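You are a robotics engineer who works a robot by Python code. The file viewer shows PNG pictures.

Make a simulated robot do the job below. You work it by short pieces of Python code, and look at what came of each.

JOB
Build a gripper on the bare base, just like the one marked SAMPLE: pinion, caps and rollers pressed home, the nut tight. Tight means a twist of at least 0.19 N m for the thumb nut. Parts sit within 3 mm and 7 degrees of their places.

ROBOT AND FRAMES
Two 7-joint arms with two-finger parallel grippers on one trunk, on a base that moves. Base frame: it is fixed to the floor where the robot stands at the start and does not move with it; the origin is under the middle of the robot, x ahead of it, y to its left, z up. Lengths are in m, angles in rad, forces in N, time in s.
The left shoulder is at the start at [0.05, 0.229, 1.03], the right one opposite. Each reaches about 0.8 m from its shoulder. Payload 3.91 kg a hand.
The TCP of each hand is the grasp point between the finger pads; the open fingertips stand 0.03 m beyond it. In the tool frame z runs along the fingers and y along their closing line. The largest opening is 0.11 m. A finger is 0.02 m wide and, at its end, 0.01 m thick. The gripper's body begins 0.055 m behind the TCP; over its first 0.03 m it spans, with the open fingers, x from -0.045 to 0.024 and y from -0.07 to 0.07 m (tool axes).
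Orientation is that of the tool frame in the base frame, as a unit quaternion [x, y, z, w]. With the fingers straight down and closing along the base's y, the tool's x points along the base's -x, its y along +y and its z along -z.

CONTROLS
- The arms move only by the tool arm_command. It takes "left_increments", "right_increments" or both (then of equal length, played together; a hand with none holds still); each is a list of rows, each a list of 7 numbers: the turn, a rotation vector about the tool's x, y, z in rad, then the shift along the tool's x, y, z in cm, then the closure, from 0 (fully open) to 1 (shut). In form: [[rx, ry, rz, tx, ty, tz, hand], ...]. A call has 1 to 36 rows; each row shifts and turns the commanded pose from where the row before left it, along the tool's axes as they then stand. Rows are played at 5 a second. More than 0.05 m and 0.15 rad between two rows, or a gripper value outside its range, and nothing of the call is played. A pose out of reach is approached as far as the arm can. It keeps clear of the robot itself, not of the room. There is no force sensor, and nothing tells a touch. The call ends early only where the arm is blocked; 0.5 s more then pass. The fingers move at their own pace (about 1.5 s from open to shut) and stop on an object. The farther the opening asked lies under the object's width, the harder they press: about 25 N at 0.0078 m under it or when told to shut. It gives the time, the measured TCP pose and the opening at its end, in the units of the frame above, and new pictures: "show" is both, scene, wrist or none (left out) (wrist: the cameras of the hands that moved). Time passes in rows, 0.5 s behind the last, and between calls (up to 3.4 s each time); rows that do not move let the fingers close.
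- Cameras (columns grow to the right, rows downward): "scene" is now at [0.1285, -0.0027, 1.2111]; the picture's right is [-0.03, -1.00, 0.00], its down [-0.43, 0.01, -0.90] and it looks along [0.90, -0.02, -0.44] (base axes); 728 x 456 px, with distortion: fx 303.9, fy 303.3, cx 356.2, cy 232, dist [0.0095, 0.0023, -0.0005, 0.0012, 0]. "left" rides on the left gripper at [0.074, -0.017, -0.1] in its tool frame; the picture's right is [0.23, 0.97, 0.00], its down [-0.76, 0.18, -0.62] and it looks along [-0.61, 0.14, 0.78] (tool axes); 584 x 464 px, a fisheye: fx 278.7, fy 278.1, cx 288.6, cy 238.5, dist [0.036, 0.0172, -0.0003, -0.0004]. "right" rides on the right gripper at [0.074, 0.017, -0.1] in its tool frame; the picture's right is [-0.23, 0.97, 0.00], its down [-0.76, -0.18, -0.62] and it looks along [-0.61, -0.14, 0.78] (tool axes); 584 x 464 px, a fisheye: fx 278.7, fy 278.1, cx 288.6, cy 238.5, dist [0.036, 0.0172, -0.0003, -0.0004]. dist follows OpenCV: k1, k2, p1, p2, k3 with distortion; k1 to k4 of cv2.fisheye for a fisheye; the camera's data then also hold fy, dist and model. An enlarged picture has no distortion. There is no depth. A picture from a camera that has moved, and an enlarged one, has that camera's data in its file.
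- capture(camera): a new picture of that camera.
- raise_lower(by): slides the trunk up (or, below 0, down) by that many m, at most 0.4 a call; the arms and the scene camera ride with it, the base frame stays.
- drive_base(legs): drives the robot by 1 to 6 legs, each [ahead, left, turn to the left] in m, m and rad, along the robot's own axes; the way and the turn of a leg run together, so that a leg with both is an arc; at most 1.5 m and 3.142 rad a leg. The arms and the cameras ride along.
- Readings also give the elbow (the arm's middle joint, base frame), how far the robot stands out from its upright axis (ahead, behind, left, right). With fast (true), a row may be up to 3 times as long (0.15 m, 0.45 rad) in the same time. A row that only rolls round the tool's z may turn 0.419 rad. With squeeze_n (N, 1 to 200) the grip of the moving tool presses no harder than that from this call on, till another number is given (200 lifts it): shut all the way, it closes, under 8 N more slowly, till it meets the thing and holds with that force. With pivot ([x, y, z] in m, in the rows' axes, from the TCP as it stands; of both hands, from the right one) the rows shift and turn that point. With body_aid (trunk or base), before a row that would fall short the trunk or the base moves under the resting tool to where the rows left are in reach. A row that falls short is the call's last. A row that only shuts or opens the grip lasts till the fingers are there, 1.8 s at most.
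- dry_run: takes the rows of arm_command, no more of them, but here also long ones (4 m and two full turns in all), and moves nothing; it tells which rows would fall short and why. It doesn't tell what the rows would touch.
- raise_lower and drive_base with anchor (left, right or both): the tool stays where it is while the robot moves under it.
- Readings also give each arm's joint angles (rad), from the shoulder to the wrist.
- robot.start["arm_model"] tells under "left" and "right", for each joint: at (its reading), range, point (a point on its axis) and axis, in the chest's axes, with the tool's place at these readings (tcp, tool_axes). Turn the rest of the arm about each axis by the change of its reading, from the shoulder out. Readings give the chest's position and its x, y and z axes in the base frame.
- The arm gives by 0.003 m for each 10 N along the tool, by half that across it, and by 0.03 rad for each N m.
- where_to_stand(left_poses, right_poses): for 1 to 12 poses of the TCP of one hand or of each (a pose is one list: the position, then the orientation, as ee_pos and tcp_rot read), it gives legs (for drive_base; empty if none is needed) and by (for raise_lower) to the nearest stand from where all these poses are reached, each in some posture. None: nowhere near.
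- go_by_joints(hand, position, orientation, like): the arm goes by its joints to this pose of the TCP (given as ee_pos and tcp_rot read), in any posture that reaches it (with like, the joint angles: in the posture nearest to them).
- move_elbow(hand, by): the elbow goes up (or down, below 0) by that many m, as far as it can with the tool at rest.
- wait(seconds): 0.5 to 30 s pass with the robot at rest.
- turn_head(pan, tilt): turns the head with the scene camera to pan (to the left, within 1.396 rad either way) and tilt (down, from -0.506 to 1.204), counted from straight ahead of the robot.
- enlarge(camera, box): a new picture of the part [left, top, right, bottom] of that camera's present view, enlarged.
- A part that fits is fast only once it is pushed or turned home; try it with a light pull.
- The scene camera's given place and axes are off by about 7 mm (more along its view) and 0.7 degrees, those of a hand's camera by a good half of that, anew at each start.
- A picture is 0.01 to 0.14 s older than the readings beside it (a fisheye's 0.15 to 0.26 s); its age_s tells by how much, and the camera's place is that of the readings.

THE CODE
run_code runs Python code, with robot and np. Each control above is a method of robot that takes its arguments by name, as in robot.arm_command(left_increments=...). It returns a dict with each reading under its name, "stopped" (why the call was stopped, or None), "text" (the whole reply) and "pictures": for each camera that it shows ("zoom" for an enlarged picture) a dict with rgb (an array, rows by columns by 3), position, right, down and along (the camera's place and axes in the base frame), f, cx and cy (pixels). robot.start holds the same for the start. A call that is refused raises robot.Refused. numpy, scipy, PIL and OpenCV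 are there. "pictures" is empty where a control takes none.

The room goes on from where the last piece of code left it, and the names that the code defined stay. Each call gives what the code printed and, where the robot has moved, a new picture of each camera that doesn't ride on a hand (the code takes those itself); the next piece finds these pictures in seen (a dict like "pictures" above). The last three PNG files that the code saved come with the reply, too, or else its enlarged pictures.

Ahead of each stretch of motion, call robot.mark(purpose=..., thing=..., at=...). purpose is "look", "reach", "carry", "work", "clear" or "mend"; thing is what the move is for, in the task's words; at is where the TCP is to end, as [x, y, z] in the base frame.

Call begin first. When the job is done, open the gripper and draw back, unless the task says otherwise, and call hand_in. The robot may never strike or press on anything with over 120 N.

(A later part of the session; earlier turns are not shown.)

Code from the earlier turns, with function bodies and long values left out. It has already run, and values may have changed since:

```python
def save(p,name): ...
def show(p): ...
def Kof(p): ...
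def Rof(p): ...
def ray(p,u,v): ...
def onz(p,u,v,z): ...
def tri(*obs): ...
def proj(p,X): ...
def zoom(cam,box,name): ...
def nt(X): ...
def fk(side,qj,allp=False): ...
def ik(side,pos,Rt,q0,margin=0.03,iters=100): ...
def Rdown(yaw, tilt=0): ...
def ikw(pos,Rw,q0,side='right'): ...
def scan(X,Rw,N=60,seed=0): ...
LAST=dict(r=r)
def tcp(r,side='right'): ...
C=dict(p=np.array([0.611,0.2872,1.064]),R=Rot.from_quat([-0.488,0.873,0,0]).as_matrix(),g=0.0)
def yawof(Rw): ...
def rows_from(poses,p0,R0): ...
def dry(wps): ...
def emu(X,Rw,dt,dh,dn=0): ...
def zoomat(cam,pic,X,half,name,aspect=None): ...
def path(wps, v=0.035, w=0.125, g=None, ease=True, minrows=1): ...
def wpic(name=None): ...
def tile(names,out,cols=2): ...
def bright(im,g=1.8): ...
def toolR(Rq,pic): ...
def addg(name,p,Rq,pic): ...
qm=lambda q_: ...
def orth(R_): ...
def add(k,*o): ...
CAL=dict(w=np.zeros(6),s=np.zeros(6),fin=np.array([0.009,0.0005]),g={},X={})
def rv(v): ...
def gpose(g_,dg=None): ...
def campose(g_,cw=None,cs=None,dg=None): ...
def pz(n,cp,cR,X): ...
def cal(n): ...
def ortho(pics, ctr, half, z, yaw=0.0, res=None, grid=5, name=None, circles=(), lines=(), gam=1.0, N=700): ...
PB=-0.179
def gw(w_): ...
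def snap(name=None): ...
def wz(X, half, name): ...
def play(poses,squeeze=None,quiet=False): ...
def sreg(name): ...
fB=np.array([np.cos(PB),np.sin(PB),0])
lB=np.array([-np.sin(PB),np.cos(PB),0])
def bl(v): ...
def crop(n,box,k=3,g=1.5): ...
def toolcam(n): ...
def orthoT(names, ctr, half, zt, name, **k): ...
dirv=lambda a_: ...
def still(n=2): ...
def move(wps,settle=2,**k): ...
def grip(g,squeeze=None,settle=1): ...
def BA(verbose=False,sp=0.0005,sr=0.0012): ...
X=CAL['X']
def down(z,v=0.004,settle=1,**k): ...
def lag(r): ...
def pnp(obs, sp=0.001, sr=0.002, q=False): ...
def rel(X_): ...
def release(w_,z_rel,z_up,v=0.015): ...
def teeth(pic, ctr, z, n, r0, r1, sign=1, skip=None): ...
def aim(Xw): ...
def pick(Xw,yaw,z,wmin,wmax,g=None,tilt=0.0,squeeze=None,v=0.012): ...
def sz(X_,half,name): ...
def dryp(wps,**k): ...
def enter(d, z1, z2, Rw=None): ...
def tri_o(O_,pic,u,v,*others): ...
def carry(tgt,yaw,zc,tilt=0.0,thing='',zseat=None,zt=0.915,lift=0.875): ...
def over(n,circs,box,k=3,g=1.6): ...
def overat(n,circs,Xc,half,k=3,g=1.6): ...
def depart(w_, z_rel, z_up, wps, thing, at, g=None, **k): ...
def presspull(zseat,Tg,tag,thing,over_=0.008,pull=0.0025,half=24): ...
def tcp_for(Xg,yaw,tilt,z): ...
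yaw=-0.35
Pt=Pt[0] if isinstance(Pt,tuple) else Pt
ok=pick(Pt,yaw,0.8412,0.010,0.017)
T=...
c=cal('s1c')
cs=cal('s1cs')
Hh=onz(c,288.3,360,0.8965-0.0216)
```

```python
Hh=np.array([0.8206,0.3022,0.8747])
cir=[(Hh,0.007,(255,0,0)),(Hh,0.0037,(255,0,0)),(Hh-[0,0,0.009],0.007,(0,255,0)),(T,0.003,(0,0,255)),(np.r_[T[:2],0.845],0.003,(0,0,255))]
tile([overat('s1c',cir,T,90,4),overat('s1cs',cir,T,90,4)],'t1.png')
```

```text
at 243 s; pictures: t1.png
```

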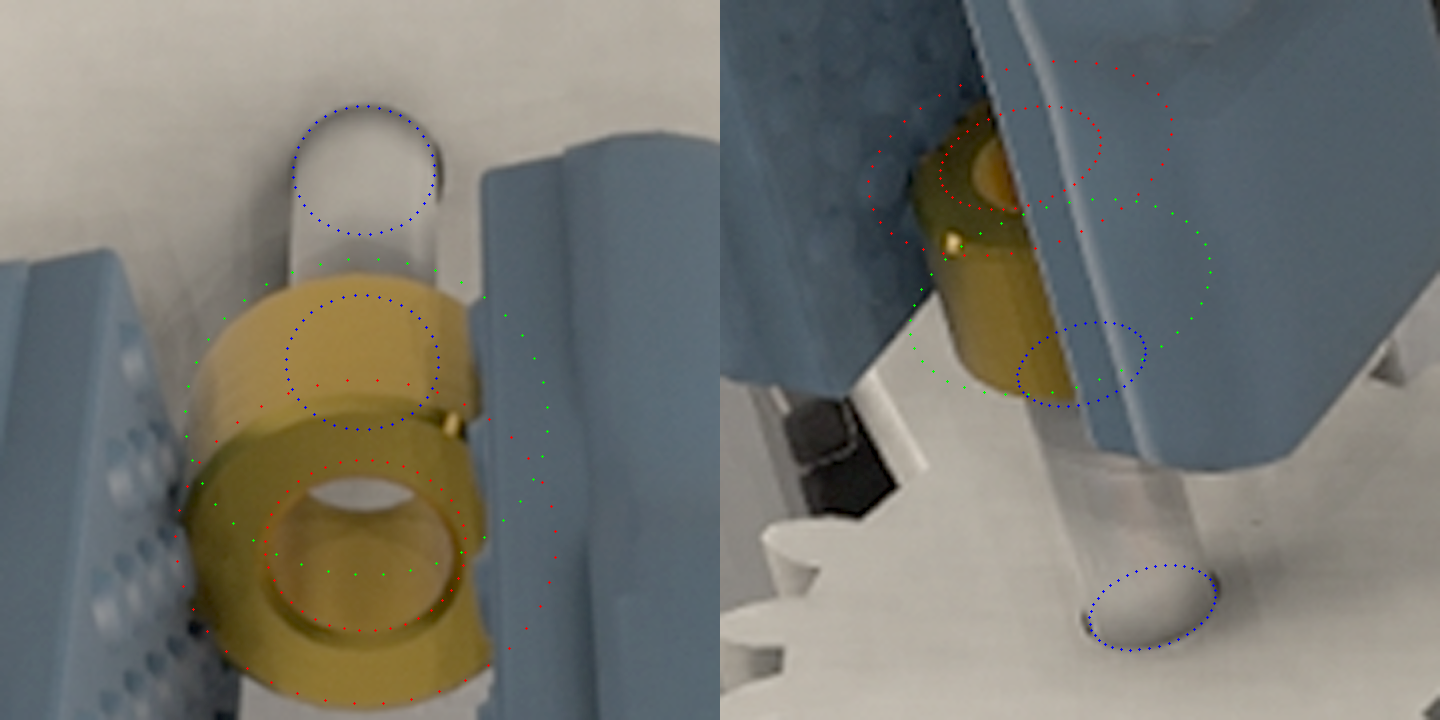

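```python
from scipy.optimize import least_squares
def t2p(name,Xc,half,k,u,v,off=0):
    p=proj(cal(name),Xc).ravel(); return int(p[0])-half+(u-off+0.5)/k-0.5, int(p[1])-half+(v+0.5)/k-0.5
def fitrings(obs,x0,rad,free=()):
    # obs: (picname,u,v,ringkey); rad: ringkey->(radius,dz)
    keys=list(free)
    def f(x):
        out=[]
        for n,u,v,kx in obs:
            r_,dz=rad[kx]
            if (kx,0) in keys: r_=x[3+keys.index((kx,0))]
            if (kx,1) in keys: dz=x[3+keys.index((kx,1))]
            q=onz(cal(n),u,v,x[2]+dz); out.append((np.linalg.norm(q[:2]-x[:2])-r_)*1000)
        return out
    s=least_squares(f,np.r_[x0,[rad[k_][i] for k_,i in keys]],x_scale=0.001); print('fit',np.round(s.x,4),'res',np.round(s.fun,2)); return s.x
W=lambda u,v,k_:('s1c',*t2p('s1c',T,90,4,u,v),k_)
S=lambda u,v,k_:('s1cs',*t2p('s1cs',T,90,4,u,v,720),k_)
obs=[W(186,520,'o'),W(365,708,'o'),W(250,668,'o'),W(365,405,'o'),W(266,548,'h'),W(463,545,'h'),W(365,648,'h'),W(365,478,'h'),W(365,275,'b'),W(250,312,'b'),
     S(914,185,'o'),S(1000,250,'o'),S(972,170,'h'),S(1015,212,'h'),S(965,365,'b'),S(1020,395,'b'),S(1070,403,'b')]
RS={'o':(0.0067,-0.0004),'h':(0.0037,0),'b':(0.0067,-0.0086)}
x=fitrings(obs,Hh,RS,[('o',0),('h',0),('b',0),('b',1)]); Hh=x[:3]; d=Hh-T; print(d@fB*1000,d@lB*1000,d[2]*1000)
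```

```text
fit [ 0.822   0.3014  0.8736  0.0065  0.0038  0.0066 -0.0099] res [ 0.2   0.15 -0.09  0.11 -0.16  0.12 -0.12  0.03  0.16  0.11 -0.04 -0.32 -0.05  0.18 -0.12 -0.25  0.1 ]
1.5951568844487587 -0.36620543639762915 12.209624590898693
at 243 s; pictures: none, as the robot has not moved
```

```python
zs=C['p'][2]-(Hh[2]-0.0103-0.845); print(zs)
ok=enter(d,0.8965,0.8895); print(ok)
if ok:
    r=down(zs+0.0003,v=0.005); print(lag(r))
snap(); c=wz(T,75,'s1d'); cs=sz(T,24,'s1ds')
```

```text
0.8787456851169178
t 244.3 tcp [0.8208 0.3016 0.8896] meas-cmd mm [ 1.8 -1.1  0.1] rot mrad [ 2.2  1.8 -3.2] width 0.0121 elbow [0.8071, 0.0057, 1.0262] q [1.333, 0.632, -1.199, 1.401, -1.799, 1.758, -1.374] chest [0.3053, 0.0274, 1.0812]
True
t 245.2 tcp [0.8197 0.3024 0.8781] meas-cmd mm [ 0.7 -0.3 -0.9] rot mrad [-1.5  6.2 -5.2] width 0.0121 elbow [0.8058, 0.0082, 1.0231] q [1.318, 0.63, -1.206, 1.396, -1.806, 1.742, -1.379] chest [0.3054, 0.0275, 1.0811]
-0.0009456851169177272
at 245 s; pictures: scene, s1d.png, s1ds.png
```

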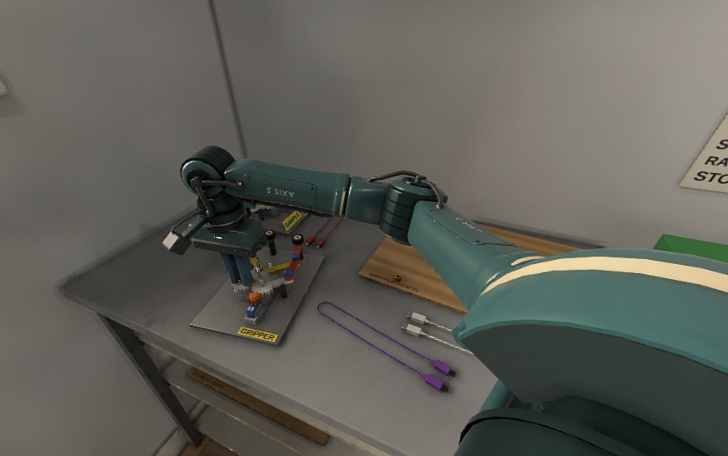

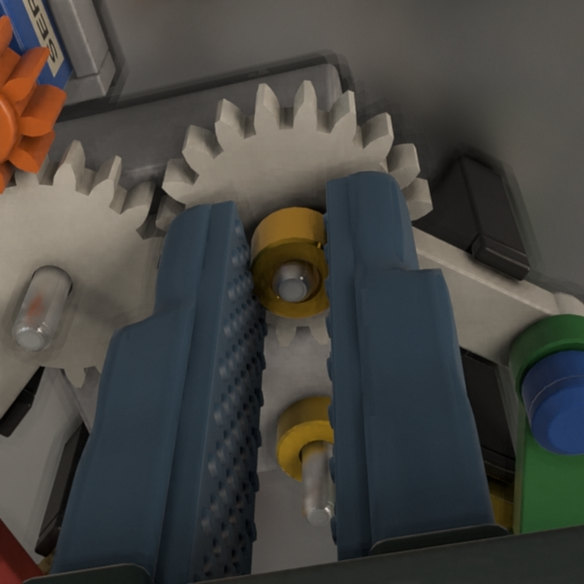

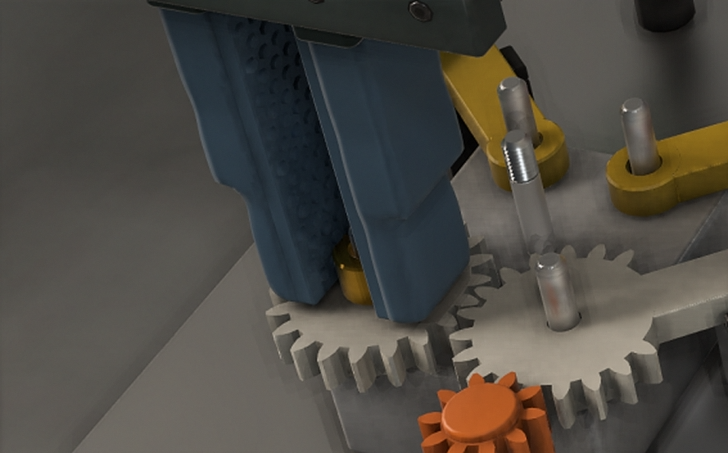

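```python
P=X['sp2']; yaw=PB
hov=np.r_[P[:2],0.866]
wp=[(np.r_[0.83,0.25,0.918],Rdown(yaw,0)),(np.r_[0.865,0.11,0.915],Rdown(yaw,0)),(np.r_[P[:2]+np.array([-0.004,0.015]),0.89],Rdown(yaw,0)),(hov,Rdown(yaw,0))]
n,tx=dryp([(np.r_[C['p'][:2],0.908],C['R'])]+wp,w=0.145); print(n,tx[:300])
if 'every row' in tx:
    robot.mark(purpose='clear',thing='spacer 1',at=[float(C['p'][0]),float(C['p'][1]),0.908])
    r=depart(0.022,C['p'][2],0.908,wp,'spacer 2',hov,g=gw(0.032))
    snap(); c=wz(P,70,'s2h'); cs=sz(P,20,'s2s'); sz(X['STt'],30,'b1')
```

```text
11 every row is in reach
t 249.3 tcp [0.89   0.0087 0.8668] meas-cmd mm [0.6 1.  0.8] rot mrad [-4.   0.4 -1.2] width 0.0324 elbow [0.7635, -0.262, 1.0793] q [1.059, 1.562, -1.14, 1.892, -1.6, 1.501, -1.758] chest [0.3056, 0.0278, 1.0811]
at 249 s; pictures: scene, s2h.png, s2s.png, b1.png
```

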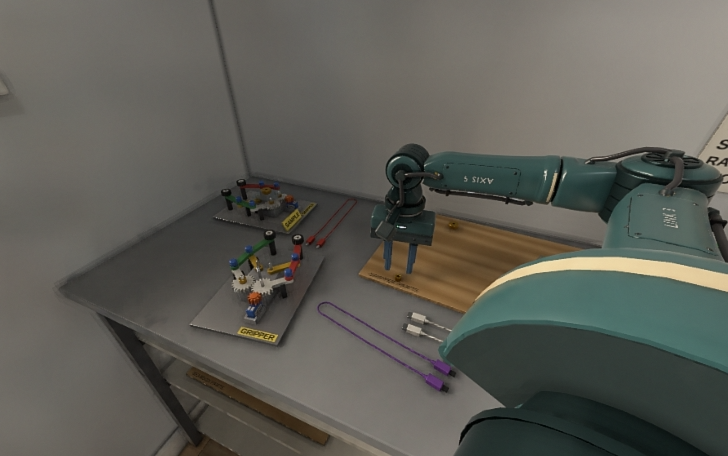

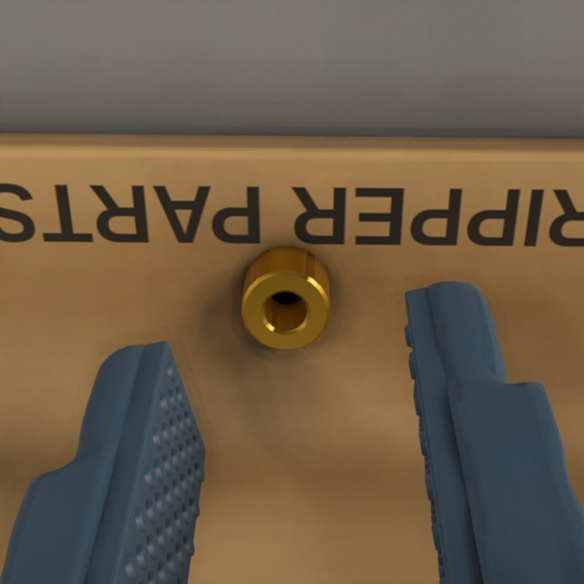

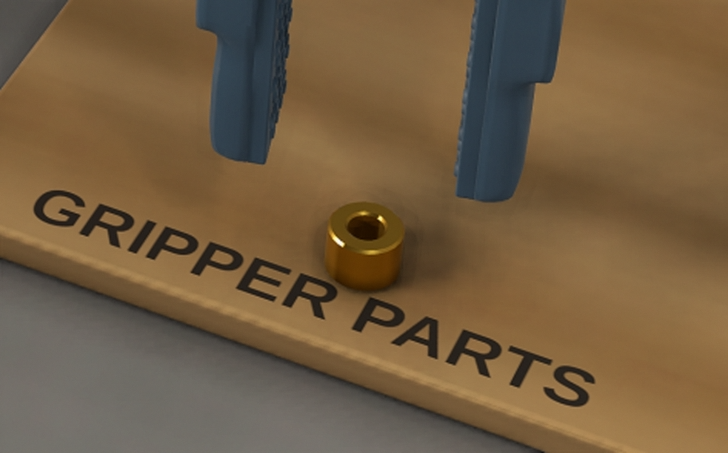

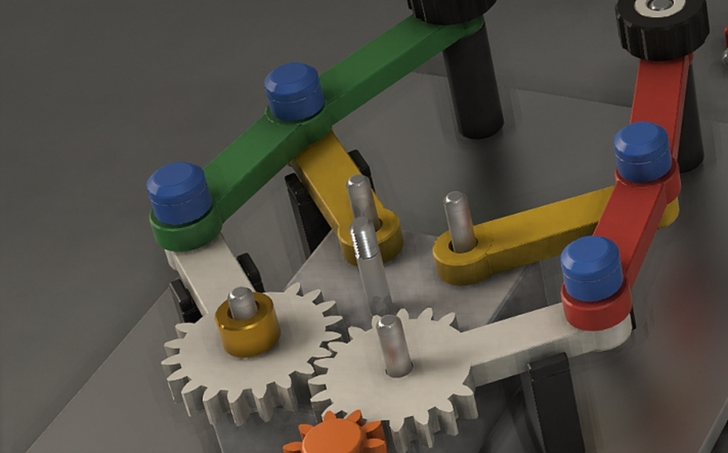

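```python
Pt=tri((cal('s2h'),285.5,311),(cal('s2s'),366,226.5)); print(Pt); Pt=Pt[0]; Pw=onz(cal('s2h'),285.5,311,0.8185); print(Pw, gpose(LAST['g'])[0])
ok=pick(Pt,yaw,0.8405,0.010,0.017)
if ok:
    T=X['RRt']
    r=carry(T-0.0008*np.r_[fB[:2],0],PB,0.8975,0.0,'spacer 2 onto the rear right post',0.878)
    snap(); c=wz(T,75,'s2c'); cs=sz(T,24,'s2cs')
```

```text
(array([0.8887, 0.0069, 0.8171]), [0.55, 0.55])
[0.8882 0.0067 0.8185] [0.89   0.0087 0.8668]
t 250.4 tcp [0.888  0.0049 0.8413] meas-cmd mm [-0.1 -1.   0.8] rot mrad [-4.   0.4 -1.2] width 0.0324 elbow [0.7653, -0.2632, 1.0779] q [1.014, 1.562, -1.175, 1.892, -1.627, 1.426, -1.754] chest [0.3056, 0.0278, 1.0811]
t 251.4 tcp [0.888  0.0049 0.8412] meas-cmd mm [-0.1 -1.   0.7] rot mrad [-4.   0.4 -1.2] width 0.0121 elbow [0.7653, -0.2632, 1.0779] q [1.014, 1.562, -1.173, 1.892, -1.627, 1.424, -1.754] chest [0.3056, 0.0278, 1.0811]
t 254.1 tcp [0.8151 0.2623 0.8985] meas-cmd mm [ 2.7 -0.   1. ] rot mrad [ 2.2  1.8 -5.2] width 0.0121 elbow [0.8146, -0.0298, 1.0256] q [1.312, 0.759, -1.169, 1.58, -1.759, 1.787, -1.323] chest [0.3041, 0.0274, 1.0787]
at 254 s; pictures: scene, s2c.png, s2cs.png
```

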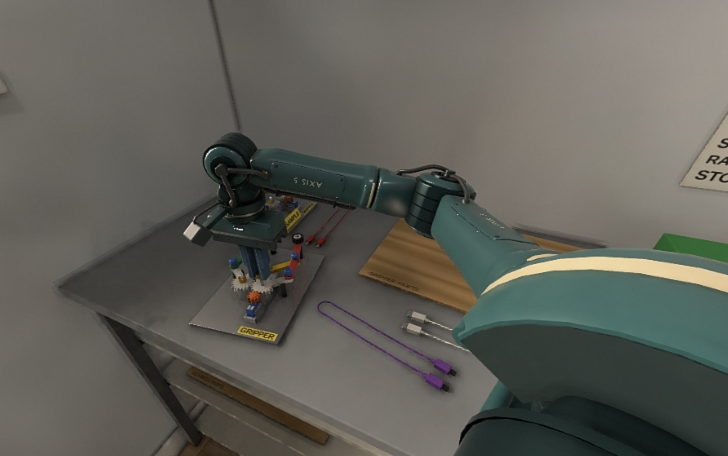

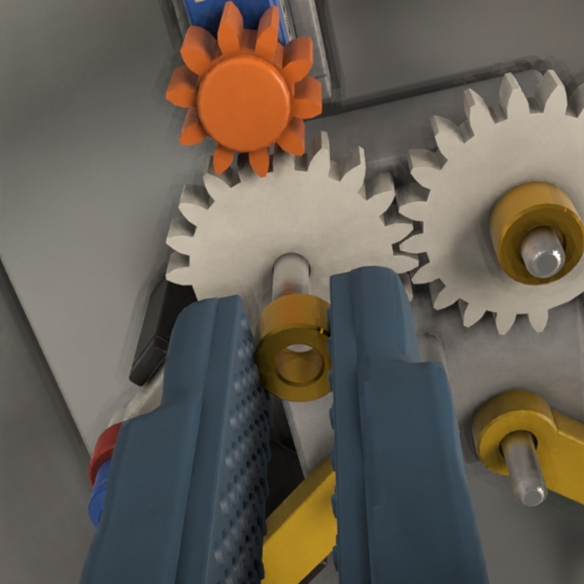

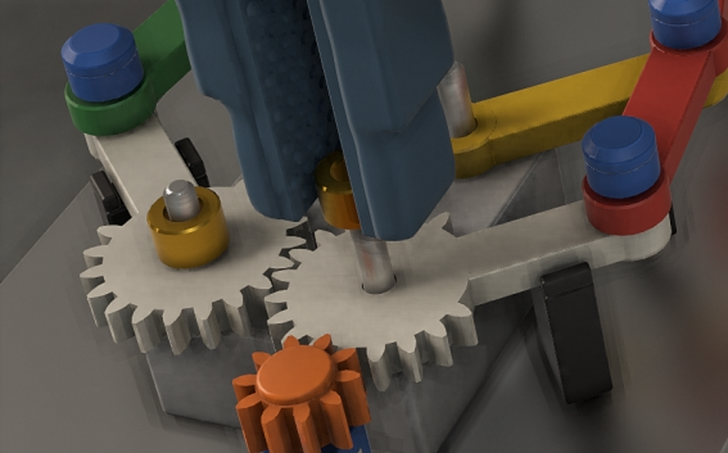

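```python
for k_ in ['RL','RR','FL','FR']: X[k_+'g']=np.r_[X[k_+'t'][:2],0.845]
pnp([('s2c','RLt',547,263),('s2c','FLt',534,497),('s2c','RRg',291.5,270)],0.001)
pnp([('s2cs','RLt',178,186),('s2cs','RRg',379,283)],0.001)
def spcirc(Hh,T): return [(Hh-[0,0,0.0004],0.0065,(255,0,0)),(Hh,0.0038,(255,0,0)),(Hh-[0,0,0.0099],0.0066,(0,255,0)),(T,0.003,(0,0,255)),(np.r_[T[:2],0.845],0.003,(0,0,255))]
Hh=onz(cal('s2c'),299.5,364.5,0.8745); d=Hh-T; print(d@fB*1000,d@lB*1000)
tile([overat('s2c',spcirc(Hh,T),T,90,4),overat('s2cs',spcirc(Hh,T),T,90,4)],'t1.png')
```

```text
pnp w96 [-0.5  0.7 -1.1  0.5  0.5 -1.2] res [ 0.6  0.8 -1.2 -0.3  0.5 -0.9]
pnp S_w96 [-0.  -0.1 -0.1 -0.7  0.3  0.8] res [-0.7  0.1  0.7 -0. ]
1.1674103673453675 1.3183784687436217
at 254 s; pictures: t1.png
```

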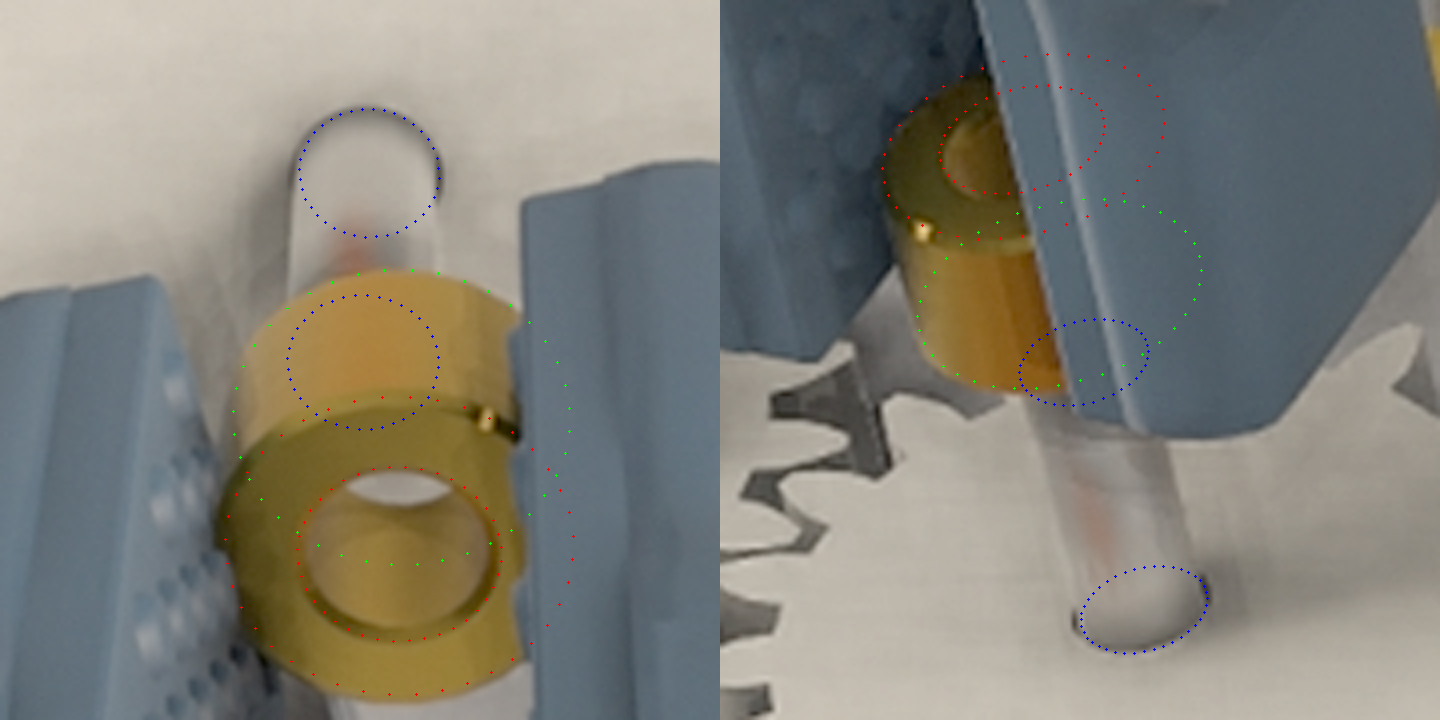

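```python
zs=C['p'][2]-(0.8742-0.0103-0.845); print(zs)
ok=enter(0.0013*fB+0.00135*lB,0.8968,0.8895); print(ok)
if ok:
    r=down(zs+0.0003,v=0.005); print(lag(r))
snap(); c=wz(T,75,'s2d'); cs=sz(T,24,'s2ds')
```

```text
0.8785999999999999
t 255.2 tcp [0.812  0.2618 0.8883] meas-cmd mm [ 1.1  0.6 -1.2] rot mrad [ 0.2  2.  -5.2] width 0.0121 elbow [0.8137, -0.0343, 1.0238] q [1.297, 0.761, -1.176, 1.587, -1.768, 1.772, -1.318] chest [0.3042, 0.0273, 1.0787]
True
t 256.1 tcp [0.8124 0.2624 0.8793] meas-cmd mm [1.5 1.2 0.4] rot mrad [ 2.2  1.8 -5.2] width 0.0121 elbow [0.8134, -0.0368, 1.0176] q [1.281, 0.763, -1.182, 1.588, -1.778, 1.752, -1.321] chest [0.3041, 0.0273, 1.0788]
0.00040000000000006697
at 256 s; pictures: scene, s2d.png, s2ds.png
```

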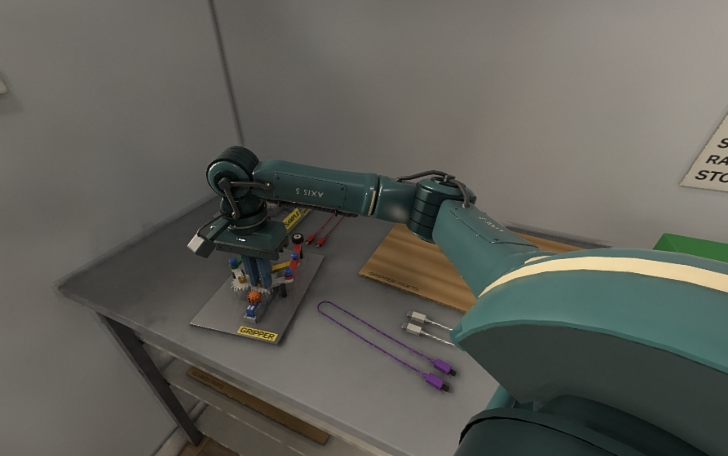

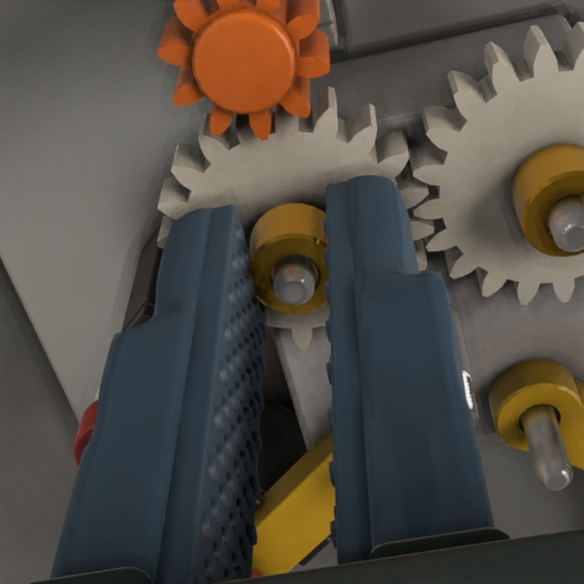

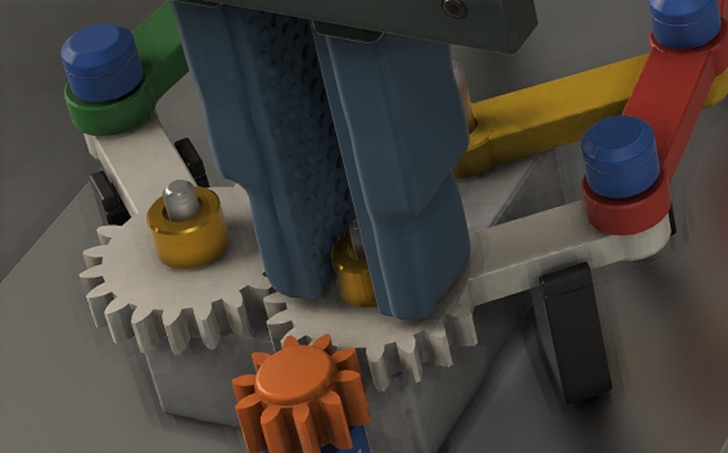

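```python
P=onz(cal('sp4'),263,385,0.818); print(P, nt(P), nt(X['sp4'])); X['sp3']=P
from PIL import Image
Image.fromarray(cal('sp4')['rgb']).save('t1.png')
for yaw in [PB,-0.6,0.2]:
    hov=np.r_[P[:2],0.866]
    wp=[(np.r_[0.815,0.21,0.916],Rdown(PB,0)),(np.r_[0.82,0.0,0.90],Rdown((PB+yaw)/2,0)),(np.r_[P[:2]+np.array([0.0,0.02]),0.878],Rdown(yaw,0)),(hov,Rdown(yaw,0))]
    n,tx=dryp([(np.r_[C['p'][:2],0.908],C['R'])]+wp+[(np.r_[P[:2],0.84],Rdown(yaw,0))],w=0.145); print(yaw,n,tx[:400])
```

```text
[ 0.7986 -0.1694  0.818 ] [0.8075 0.1166 0.818 ] [0.9206 0.0285 0.817 ]
-0.179 16 every row is in reach
-0.6 16 every row is in reach
0.2 16 every row is in reach
at 256 s; pictures: scene, t1.png
```

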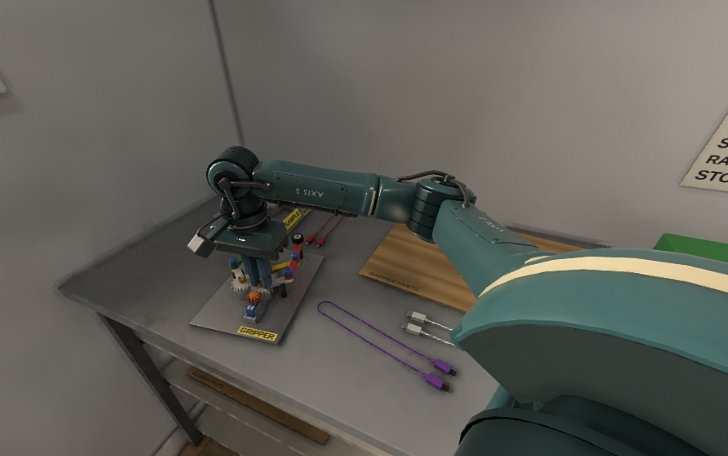

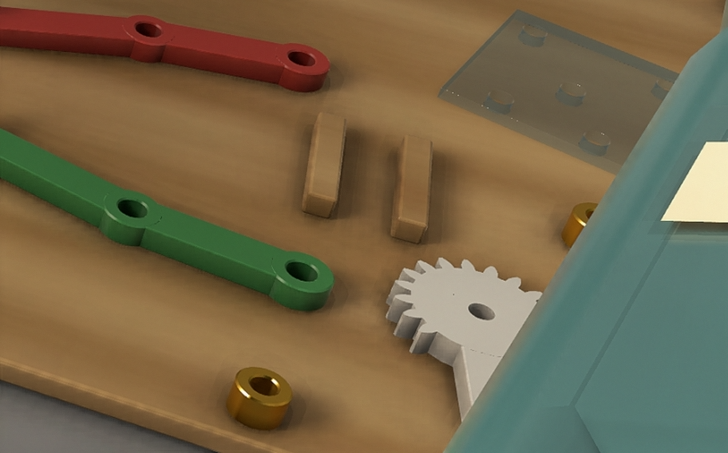

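```python
yaw=PB; hov=np.r_[P[:2],0.866]
wp=[(np.r_[0.815,0.21,0.916],Rdown(PB,0)),(np.r_[0.82,0.0,0.90],Rdown(yaw,0)),(np.r_[P[:2]+np.array([0.0,0.02]),0.878],Rdown(yaw,0)),(hov,Rdown(yaw,0))]
robot.mark(purpose='clear',thing='spacer 2',at=[float(C['p'][0]),float(C['p'][1]),0.908])
r=depart(0.021,C['p'][2],0.908,wp,'spacer 3',hov,g=gw(0.032)); print(r['stopped'])
snap(); c=wz(P,70,'s3h'); cs=sz(P,20,'s3s'); sz(X['STt'],30,'b1')
```

```text
t 261.4 tcp [ 0.798  -0.1687  0.8667] meas-cmd mm [-0.6  0.7  0.7] rot mrad [ 2.2  1.8 -3.2] width 0.0322 elbow [0.5977, -0.3665, 1.1636] q [1.108, 2.269, -1.452, 2.244, -1.482, 1.199, -2.112] chest [0.3045, 0.0283, 1.0806]
None
at 261 s; pictures: scene, s3h.png, s3s.png, b1.png
```

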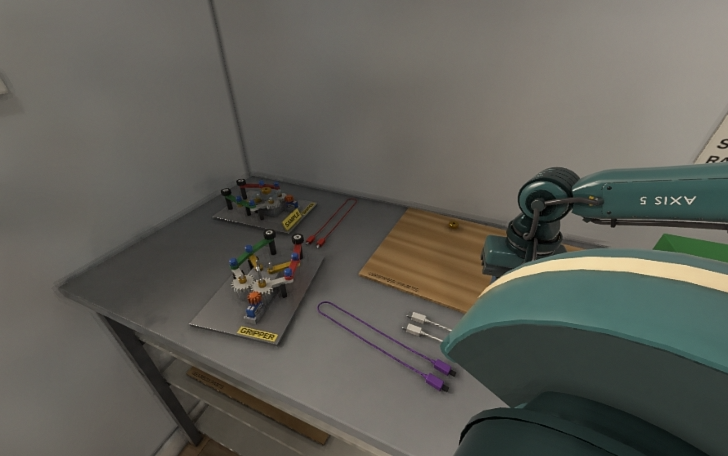

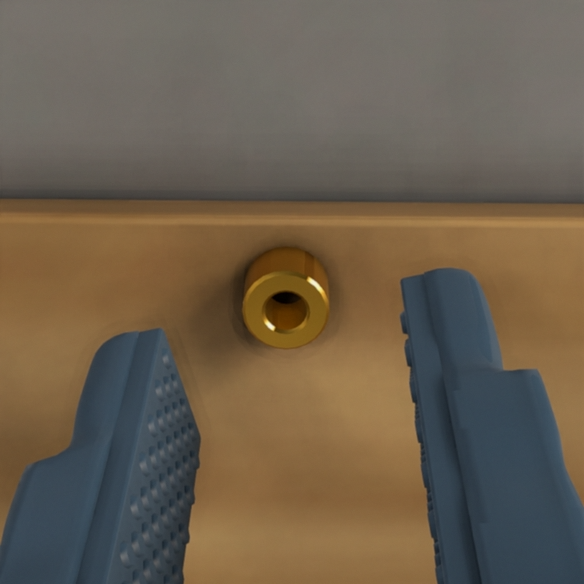

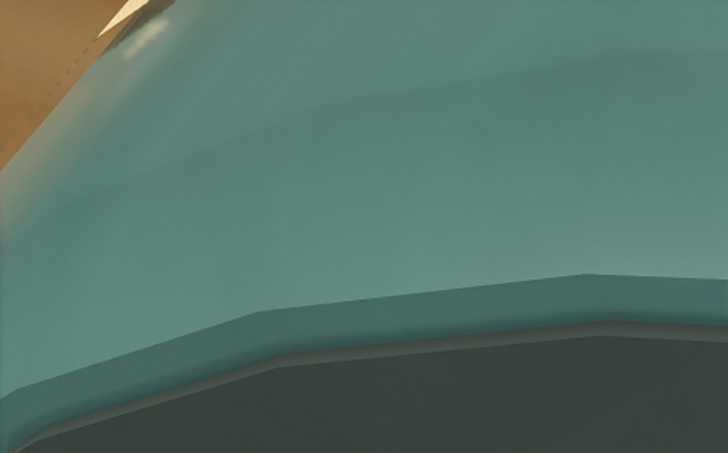

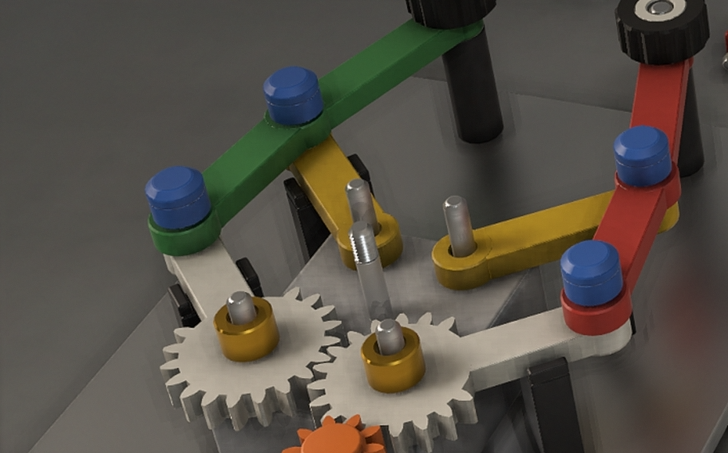

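```python
Pt=onz(cal('s3h'),286,311,0.8178); print(Pt, gpose(LAST['g'])[0])
ok=pick(Pt,yaw,0.8405,0.010,0.017)
if ok:
    T=X['FRt']
    r=carry(T-0.001*np.r_[fB[:2],0]-0.0005*np.r_[lB[:2],0],PB,0.898,0.0,'spacer 3 onto the front right post',0.878,lift=0.866)
    if r is not None:
        snap(); c=wz(T,75,'s3c'); cs=sz(T,24,'s3cs')
```

```text
[ 0.7989 -0.1708  0.8178] [ 0.798  -0.1687  0.8667]
t 262.7 tcp [ 0.7998 -0.1709  0.8411] meas-cmd mm [0.3 0.6 0.6] rot mrad [ 2.2  1.8 -3.2] width 0.0322 elbow [0.6078, -0.3676, 1.1562] q [1.11, 2.232, -1.545, 2.229, -1.548, 1.129, -2.094] chest [0.3045, 0.0283, 1.0804]
t 263.7 tcp [ 0.7993 -0.171   0.8411] meas-cmd mm [-0.2  0.5  0.6] rot mrad [ 2.2  1.8 -3.2] width 0.0126 elbow [0.6078, -0.3676, 1.1562] q [1.11, 2.234, -1.545, 2.231, -1.55, 1.127, -2.093] chest [0.3044, 0.0283, 1.0804]
t 267.2 tcp [0.8586 0.2605 0.8997] meas-cmd mm [-0.1  0.7  1.7] rot mrad [ 2.2  1.8 -3.2] width 0.0126 elbow [0.8162, -0.0323, 1.0281] q [1.335, 0.761, -1.168, 1.433, -1.775, 1.777, -1.471] chest [0.3052, 0.0282, 1.0782]
at 267 s; pictures: scene, s3c.png, s3cs.png
```

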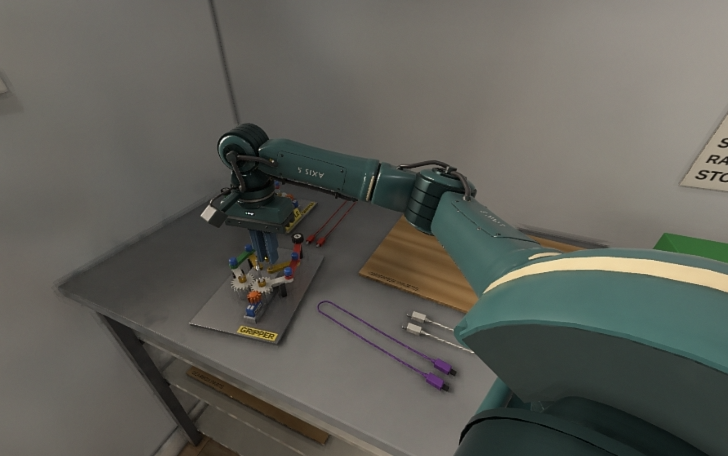

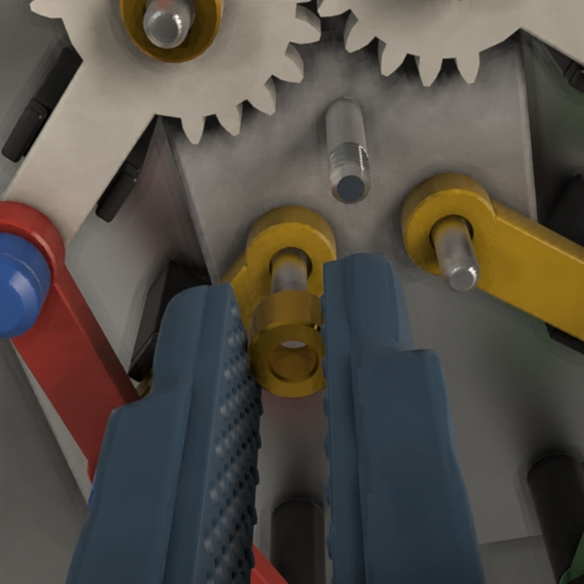

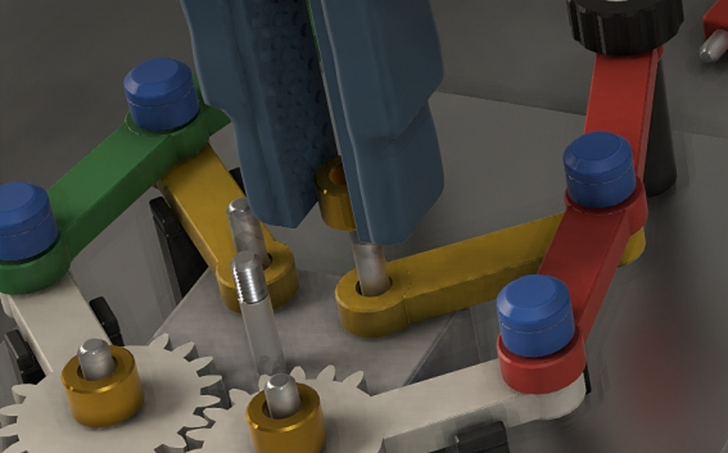

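```python
pnp([('s3c','RRt',163.5,29),('s3c','FLt',462,280),('s3c','STt',350,188.5)],0.001)
pnp([('s3cs','RLt',93,345),('s3cs','RRt',279.5,381),('s3cs','FLt',238,204),('s3cs','STt',244,258)],0.001)
Hh=onz(cal('s3c'),293.5,361.5,0.875); d=Hh-T; print(d@fB*1000,d@lB*1000)
tile([overat('s3c',spcirc(Hh,T),T,90,4),overat('s3cs',spcirc(Hh,T),T,90,4)],'t1.png')
```

```text
pnp w99 [-0.4  0.7 -0.8  0.1  0.1 -0.3] res [ 0.6 -0.4 -0.2 -0.5 -0.4  0.6]
pnp S_w99 [-0.1  0.  -0.  -0.3  0.9 -0.4] res [-2.1  0.2 -1.  -0.9  1.8  0.1  1.4  0.7]
0.37139872647039474 0.8444672291012549
at 267 s; pictures: t1.png
```

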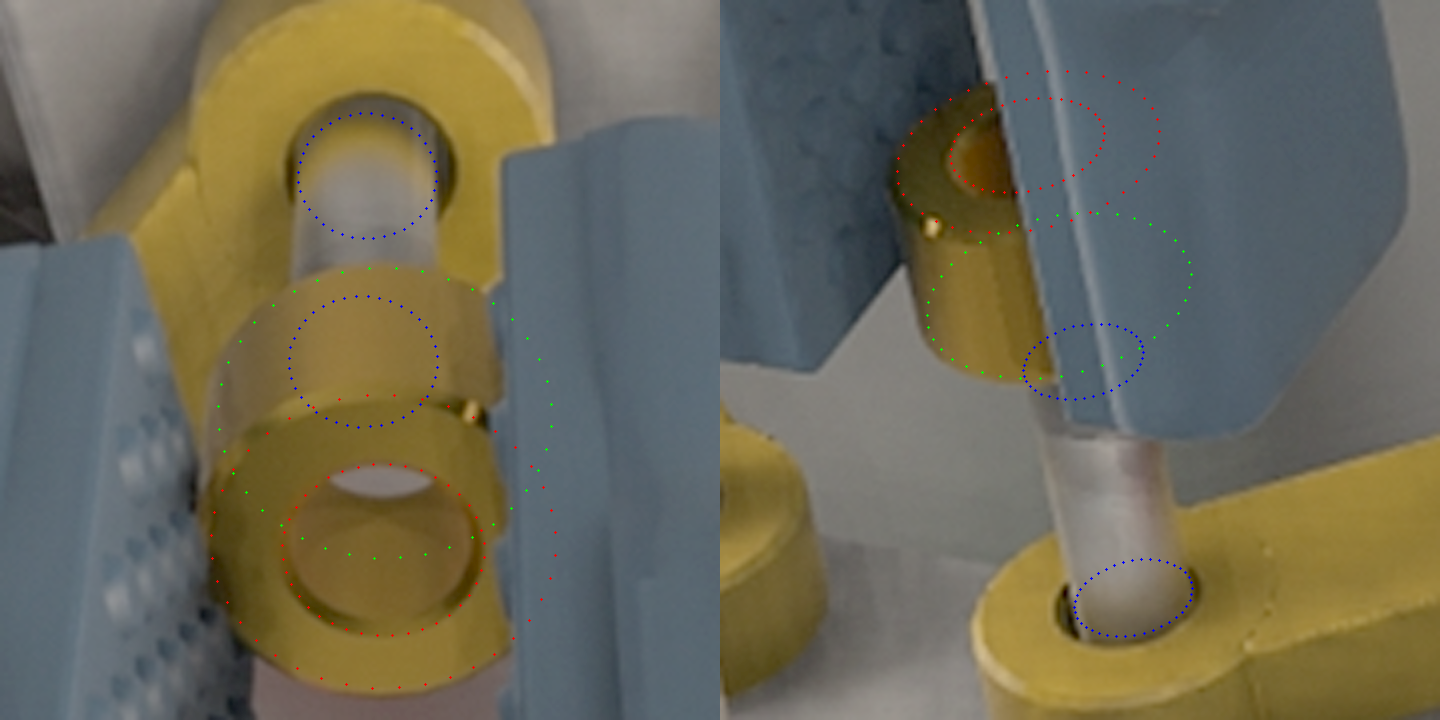

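```python
zs=C['p'][2]-(0.875-0.0103-0.845); print(zs)
ok=enter(0.0003*fB+0.00085*lB,0.8965,0.8895); print(ok)
if ok:
    r=down(zs+0.0003,v=0.005); print(lag(r))
snap(); c=wz(T,75,'s3d'); cs=sz(T,24,'s3ds')
```

```text
0.8783
t 268.3 tcp [0.8579 0.2583 0.8912] meas-cmd mm [-0.4 -0.7  1.7] rot mrad [ 4.2  1.6 -3.2] width 0.0126 elbow [0.8165, -0.0345, 1.0249] q [1.318, 0.768, -1.171, 1.44, -1.78, 1.758, -1.471] chest [0.3052, 0.0283, 1.0781]
True
t 269.2 tcp [0.8597 0.2596 0.8789] meas-cmd mm [1.4 0.6 0.3] rot mrad [ 2.2  1.8 -3.2] width 0.0124 elbow [0.8138, -0.0348, 1.0251] q [1.3, 0.766, -1.178, 1.435, -1.791, 1.737, -1.475] chest [0.3052, 0.0282, 1.0781]
0.000300000000000078
at 269 s; pictures: scene, s3d.png, s3ds.png
```

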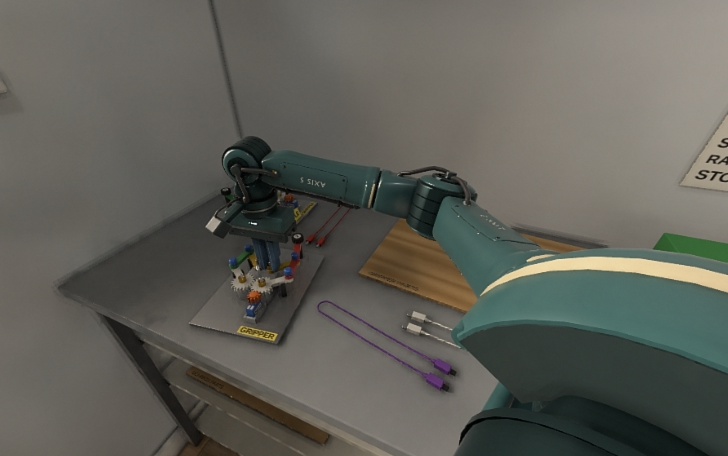

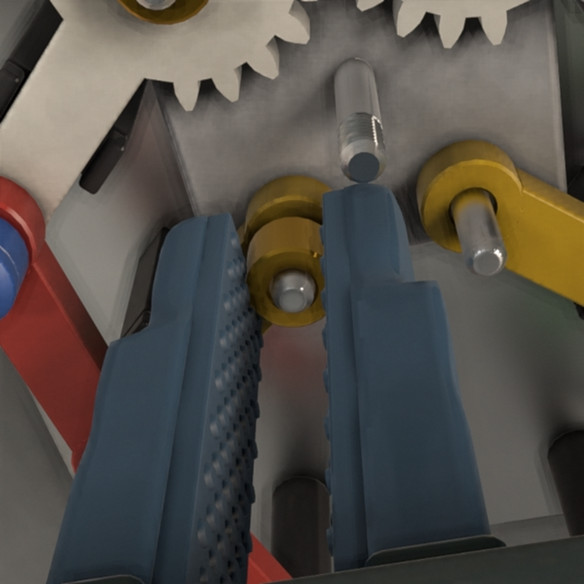

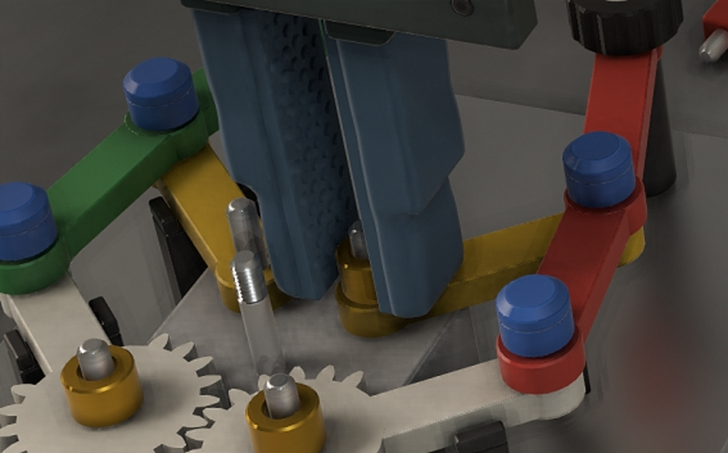

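```python
P=X['sp4']; yaw=PB; hov=np.r_[P[:2],0.866]
wp=[(np.r_[0.86,0.21,0.916],Rdown(PB,0)),(np.r_[0.868,-0.05,0.90],Rdown(yaw,0)),(np.r_[P[:2]+np.array([0.0,0.02]),0.878],Rdown(yaw,0)),(hov,Rdown(yaw,0))]
n,tx=dryp([(np.r_[C['p'][:2],0.908],C['R'])]+wp+[(np.r_[P[:2],0.84],Rdown(yaw,0))],w=0.145); print(n,tx[:400])
if 'every row' in tx:
    robot.mark(purpose='clear',thing='spacer 3',at=[float(C['p'][0]),float(C['p'][1]),0.908])
    p0=C['p'].copy(); g_=gw(0.019)
    play([(p0,C['R'],g_),(p0,C['R'],g_),(p0+[0,0,0.008],C['R'],g_),(p0+[0,0,0.02],C['R'],g_)],quiet=True)
    robot.mark(purpose='reach',thing='spacer 4',at=[float(x) for x in hov])
    r=move([(np.r_[p0[:2],0.908],C['R'])]+wp,g=gw(0.032),w=0.145); print(r['stopped'])
    snap('w_s4'); c=wz(P,70,'s4h'); wz([0.945,-0.318,0.811],90,'cov2'); sz(X['STt'],30,'b1')
```

```text
19 every row is in reach
t 274.8 tcp [ 0.8725 -0.2917  0.8656] meas-cmd mm [-1.9 -0.5 -0.4] rot mrad [-2.   0.2 -1.2] width 0.0324 elbow [0.5968, -0.3725, 1.1479] q [1.178, 2.251, -1.56, 1.765, -1.381, 1.237, -2.606] chest [0.3054, 0.0279, 1.0813]
None
at 275 s; pictures: scene, s4h.png, cov2.png, b1.png
```

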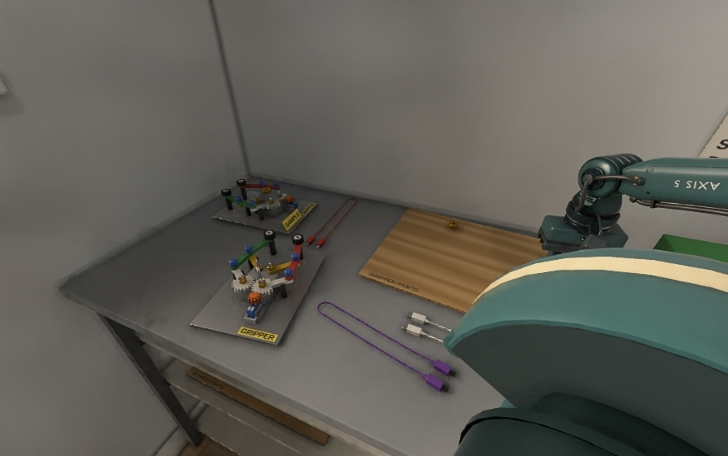

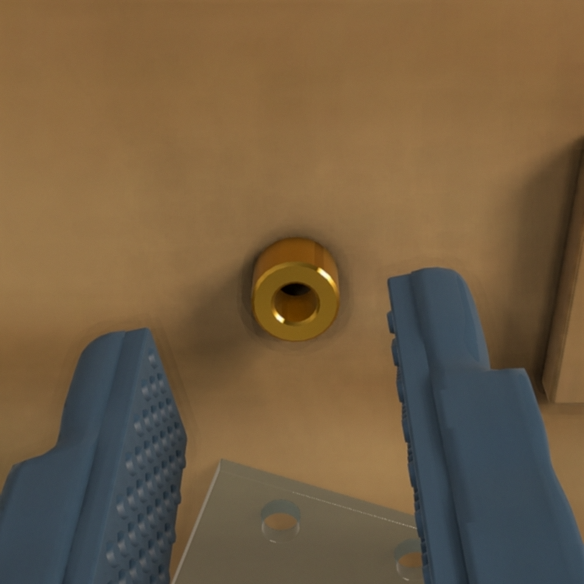

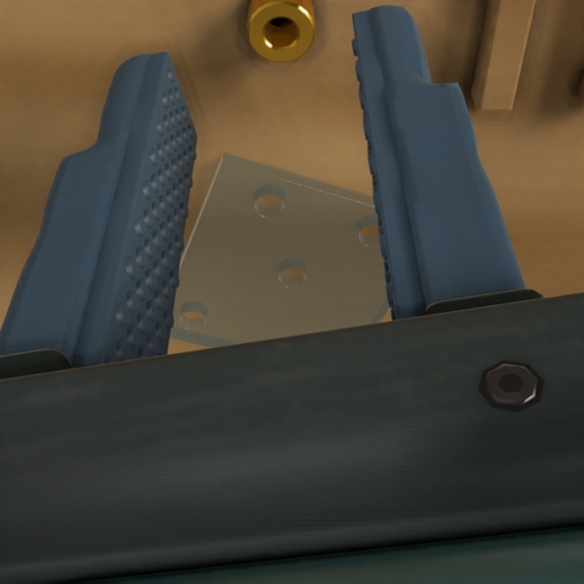

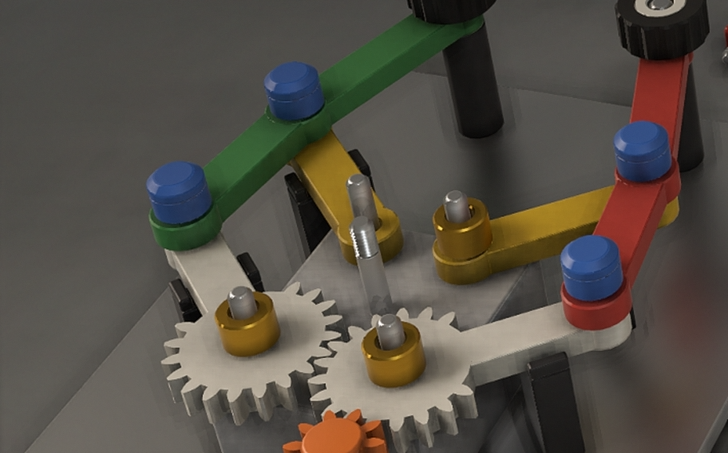

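```python
Pt=onz(cal('s4h'),295,301.5,0.8178); print(Pt, gpose(LAST['g'])[0])
ok=pick(Pt,yaw,0.8405,0.010,0.017)
if ok:
    snap('w_s4b'); wz([0.945,-0.318,0.811],90,'cov3')
    T=X['FLt']; yF=PB+np.radians(60)
    r=carry(T-0.0005*np.r_[dirv(yF)[:2],0],yF,0.898,0.0,'spacer 4 onto the front left post',0.878,lift=0.868)
    if r is not None:
        snap(); c=wz(T,75,'s4c'); cs=sz(T,24,'s4cs')
```

```text
[ 0.8728 -0.2899  0.8178] [ 0.8725 -0.2917  0.8656]
t 275.9 tcp [ 0.874  -0.2877  0.841 ] meas-cmd mm [-0.7  1.7  0.5] rot mrad [-2.   0.2 -1.2] width 0.0324 elbow [0.6073, -0.3702, 1.1446] q [1.178, 2.222, -1.628, 1.763, -1.4, 1.168, -2.588] chest [0.3054, 0.0279, 1.0813]
t 276.9 tcp [ 0.874  -0.2881  0.8411] meas-cmd mm [-0.7  1.3  0.6] rot mrad [-2.   0.2 -1.2] width 0.0127 elbow [0.6073, -0.3702, 1.1446] q [1.178, 2.222, -1.628, 1.763, -1.4, 1.168, -2.59] chest [0.3053, 0.0279, 1.0813]
t 281.4 tcp [0.8656 0.2897 0.898 ] meas-cmd mm [1.  2.4 0. ] rot mrad [ 5.2 -6.4 -6.2] width 0.0127 elbow [0.8084, 0.0006, 1.0375] q [1.381, 0.668, -1.215, 1.293, -1.787, 1.751, -2.552] chest [0.3041, 0.0269, 1.0783]
at 281 s; pictures: scene, cov3.png, s4c.png, s4cs.png
```

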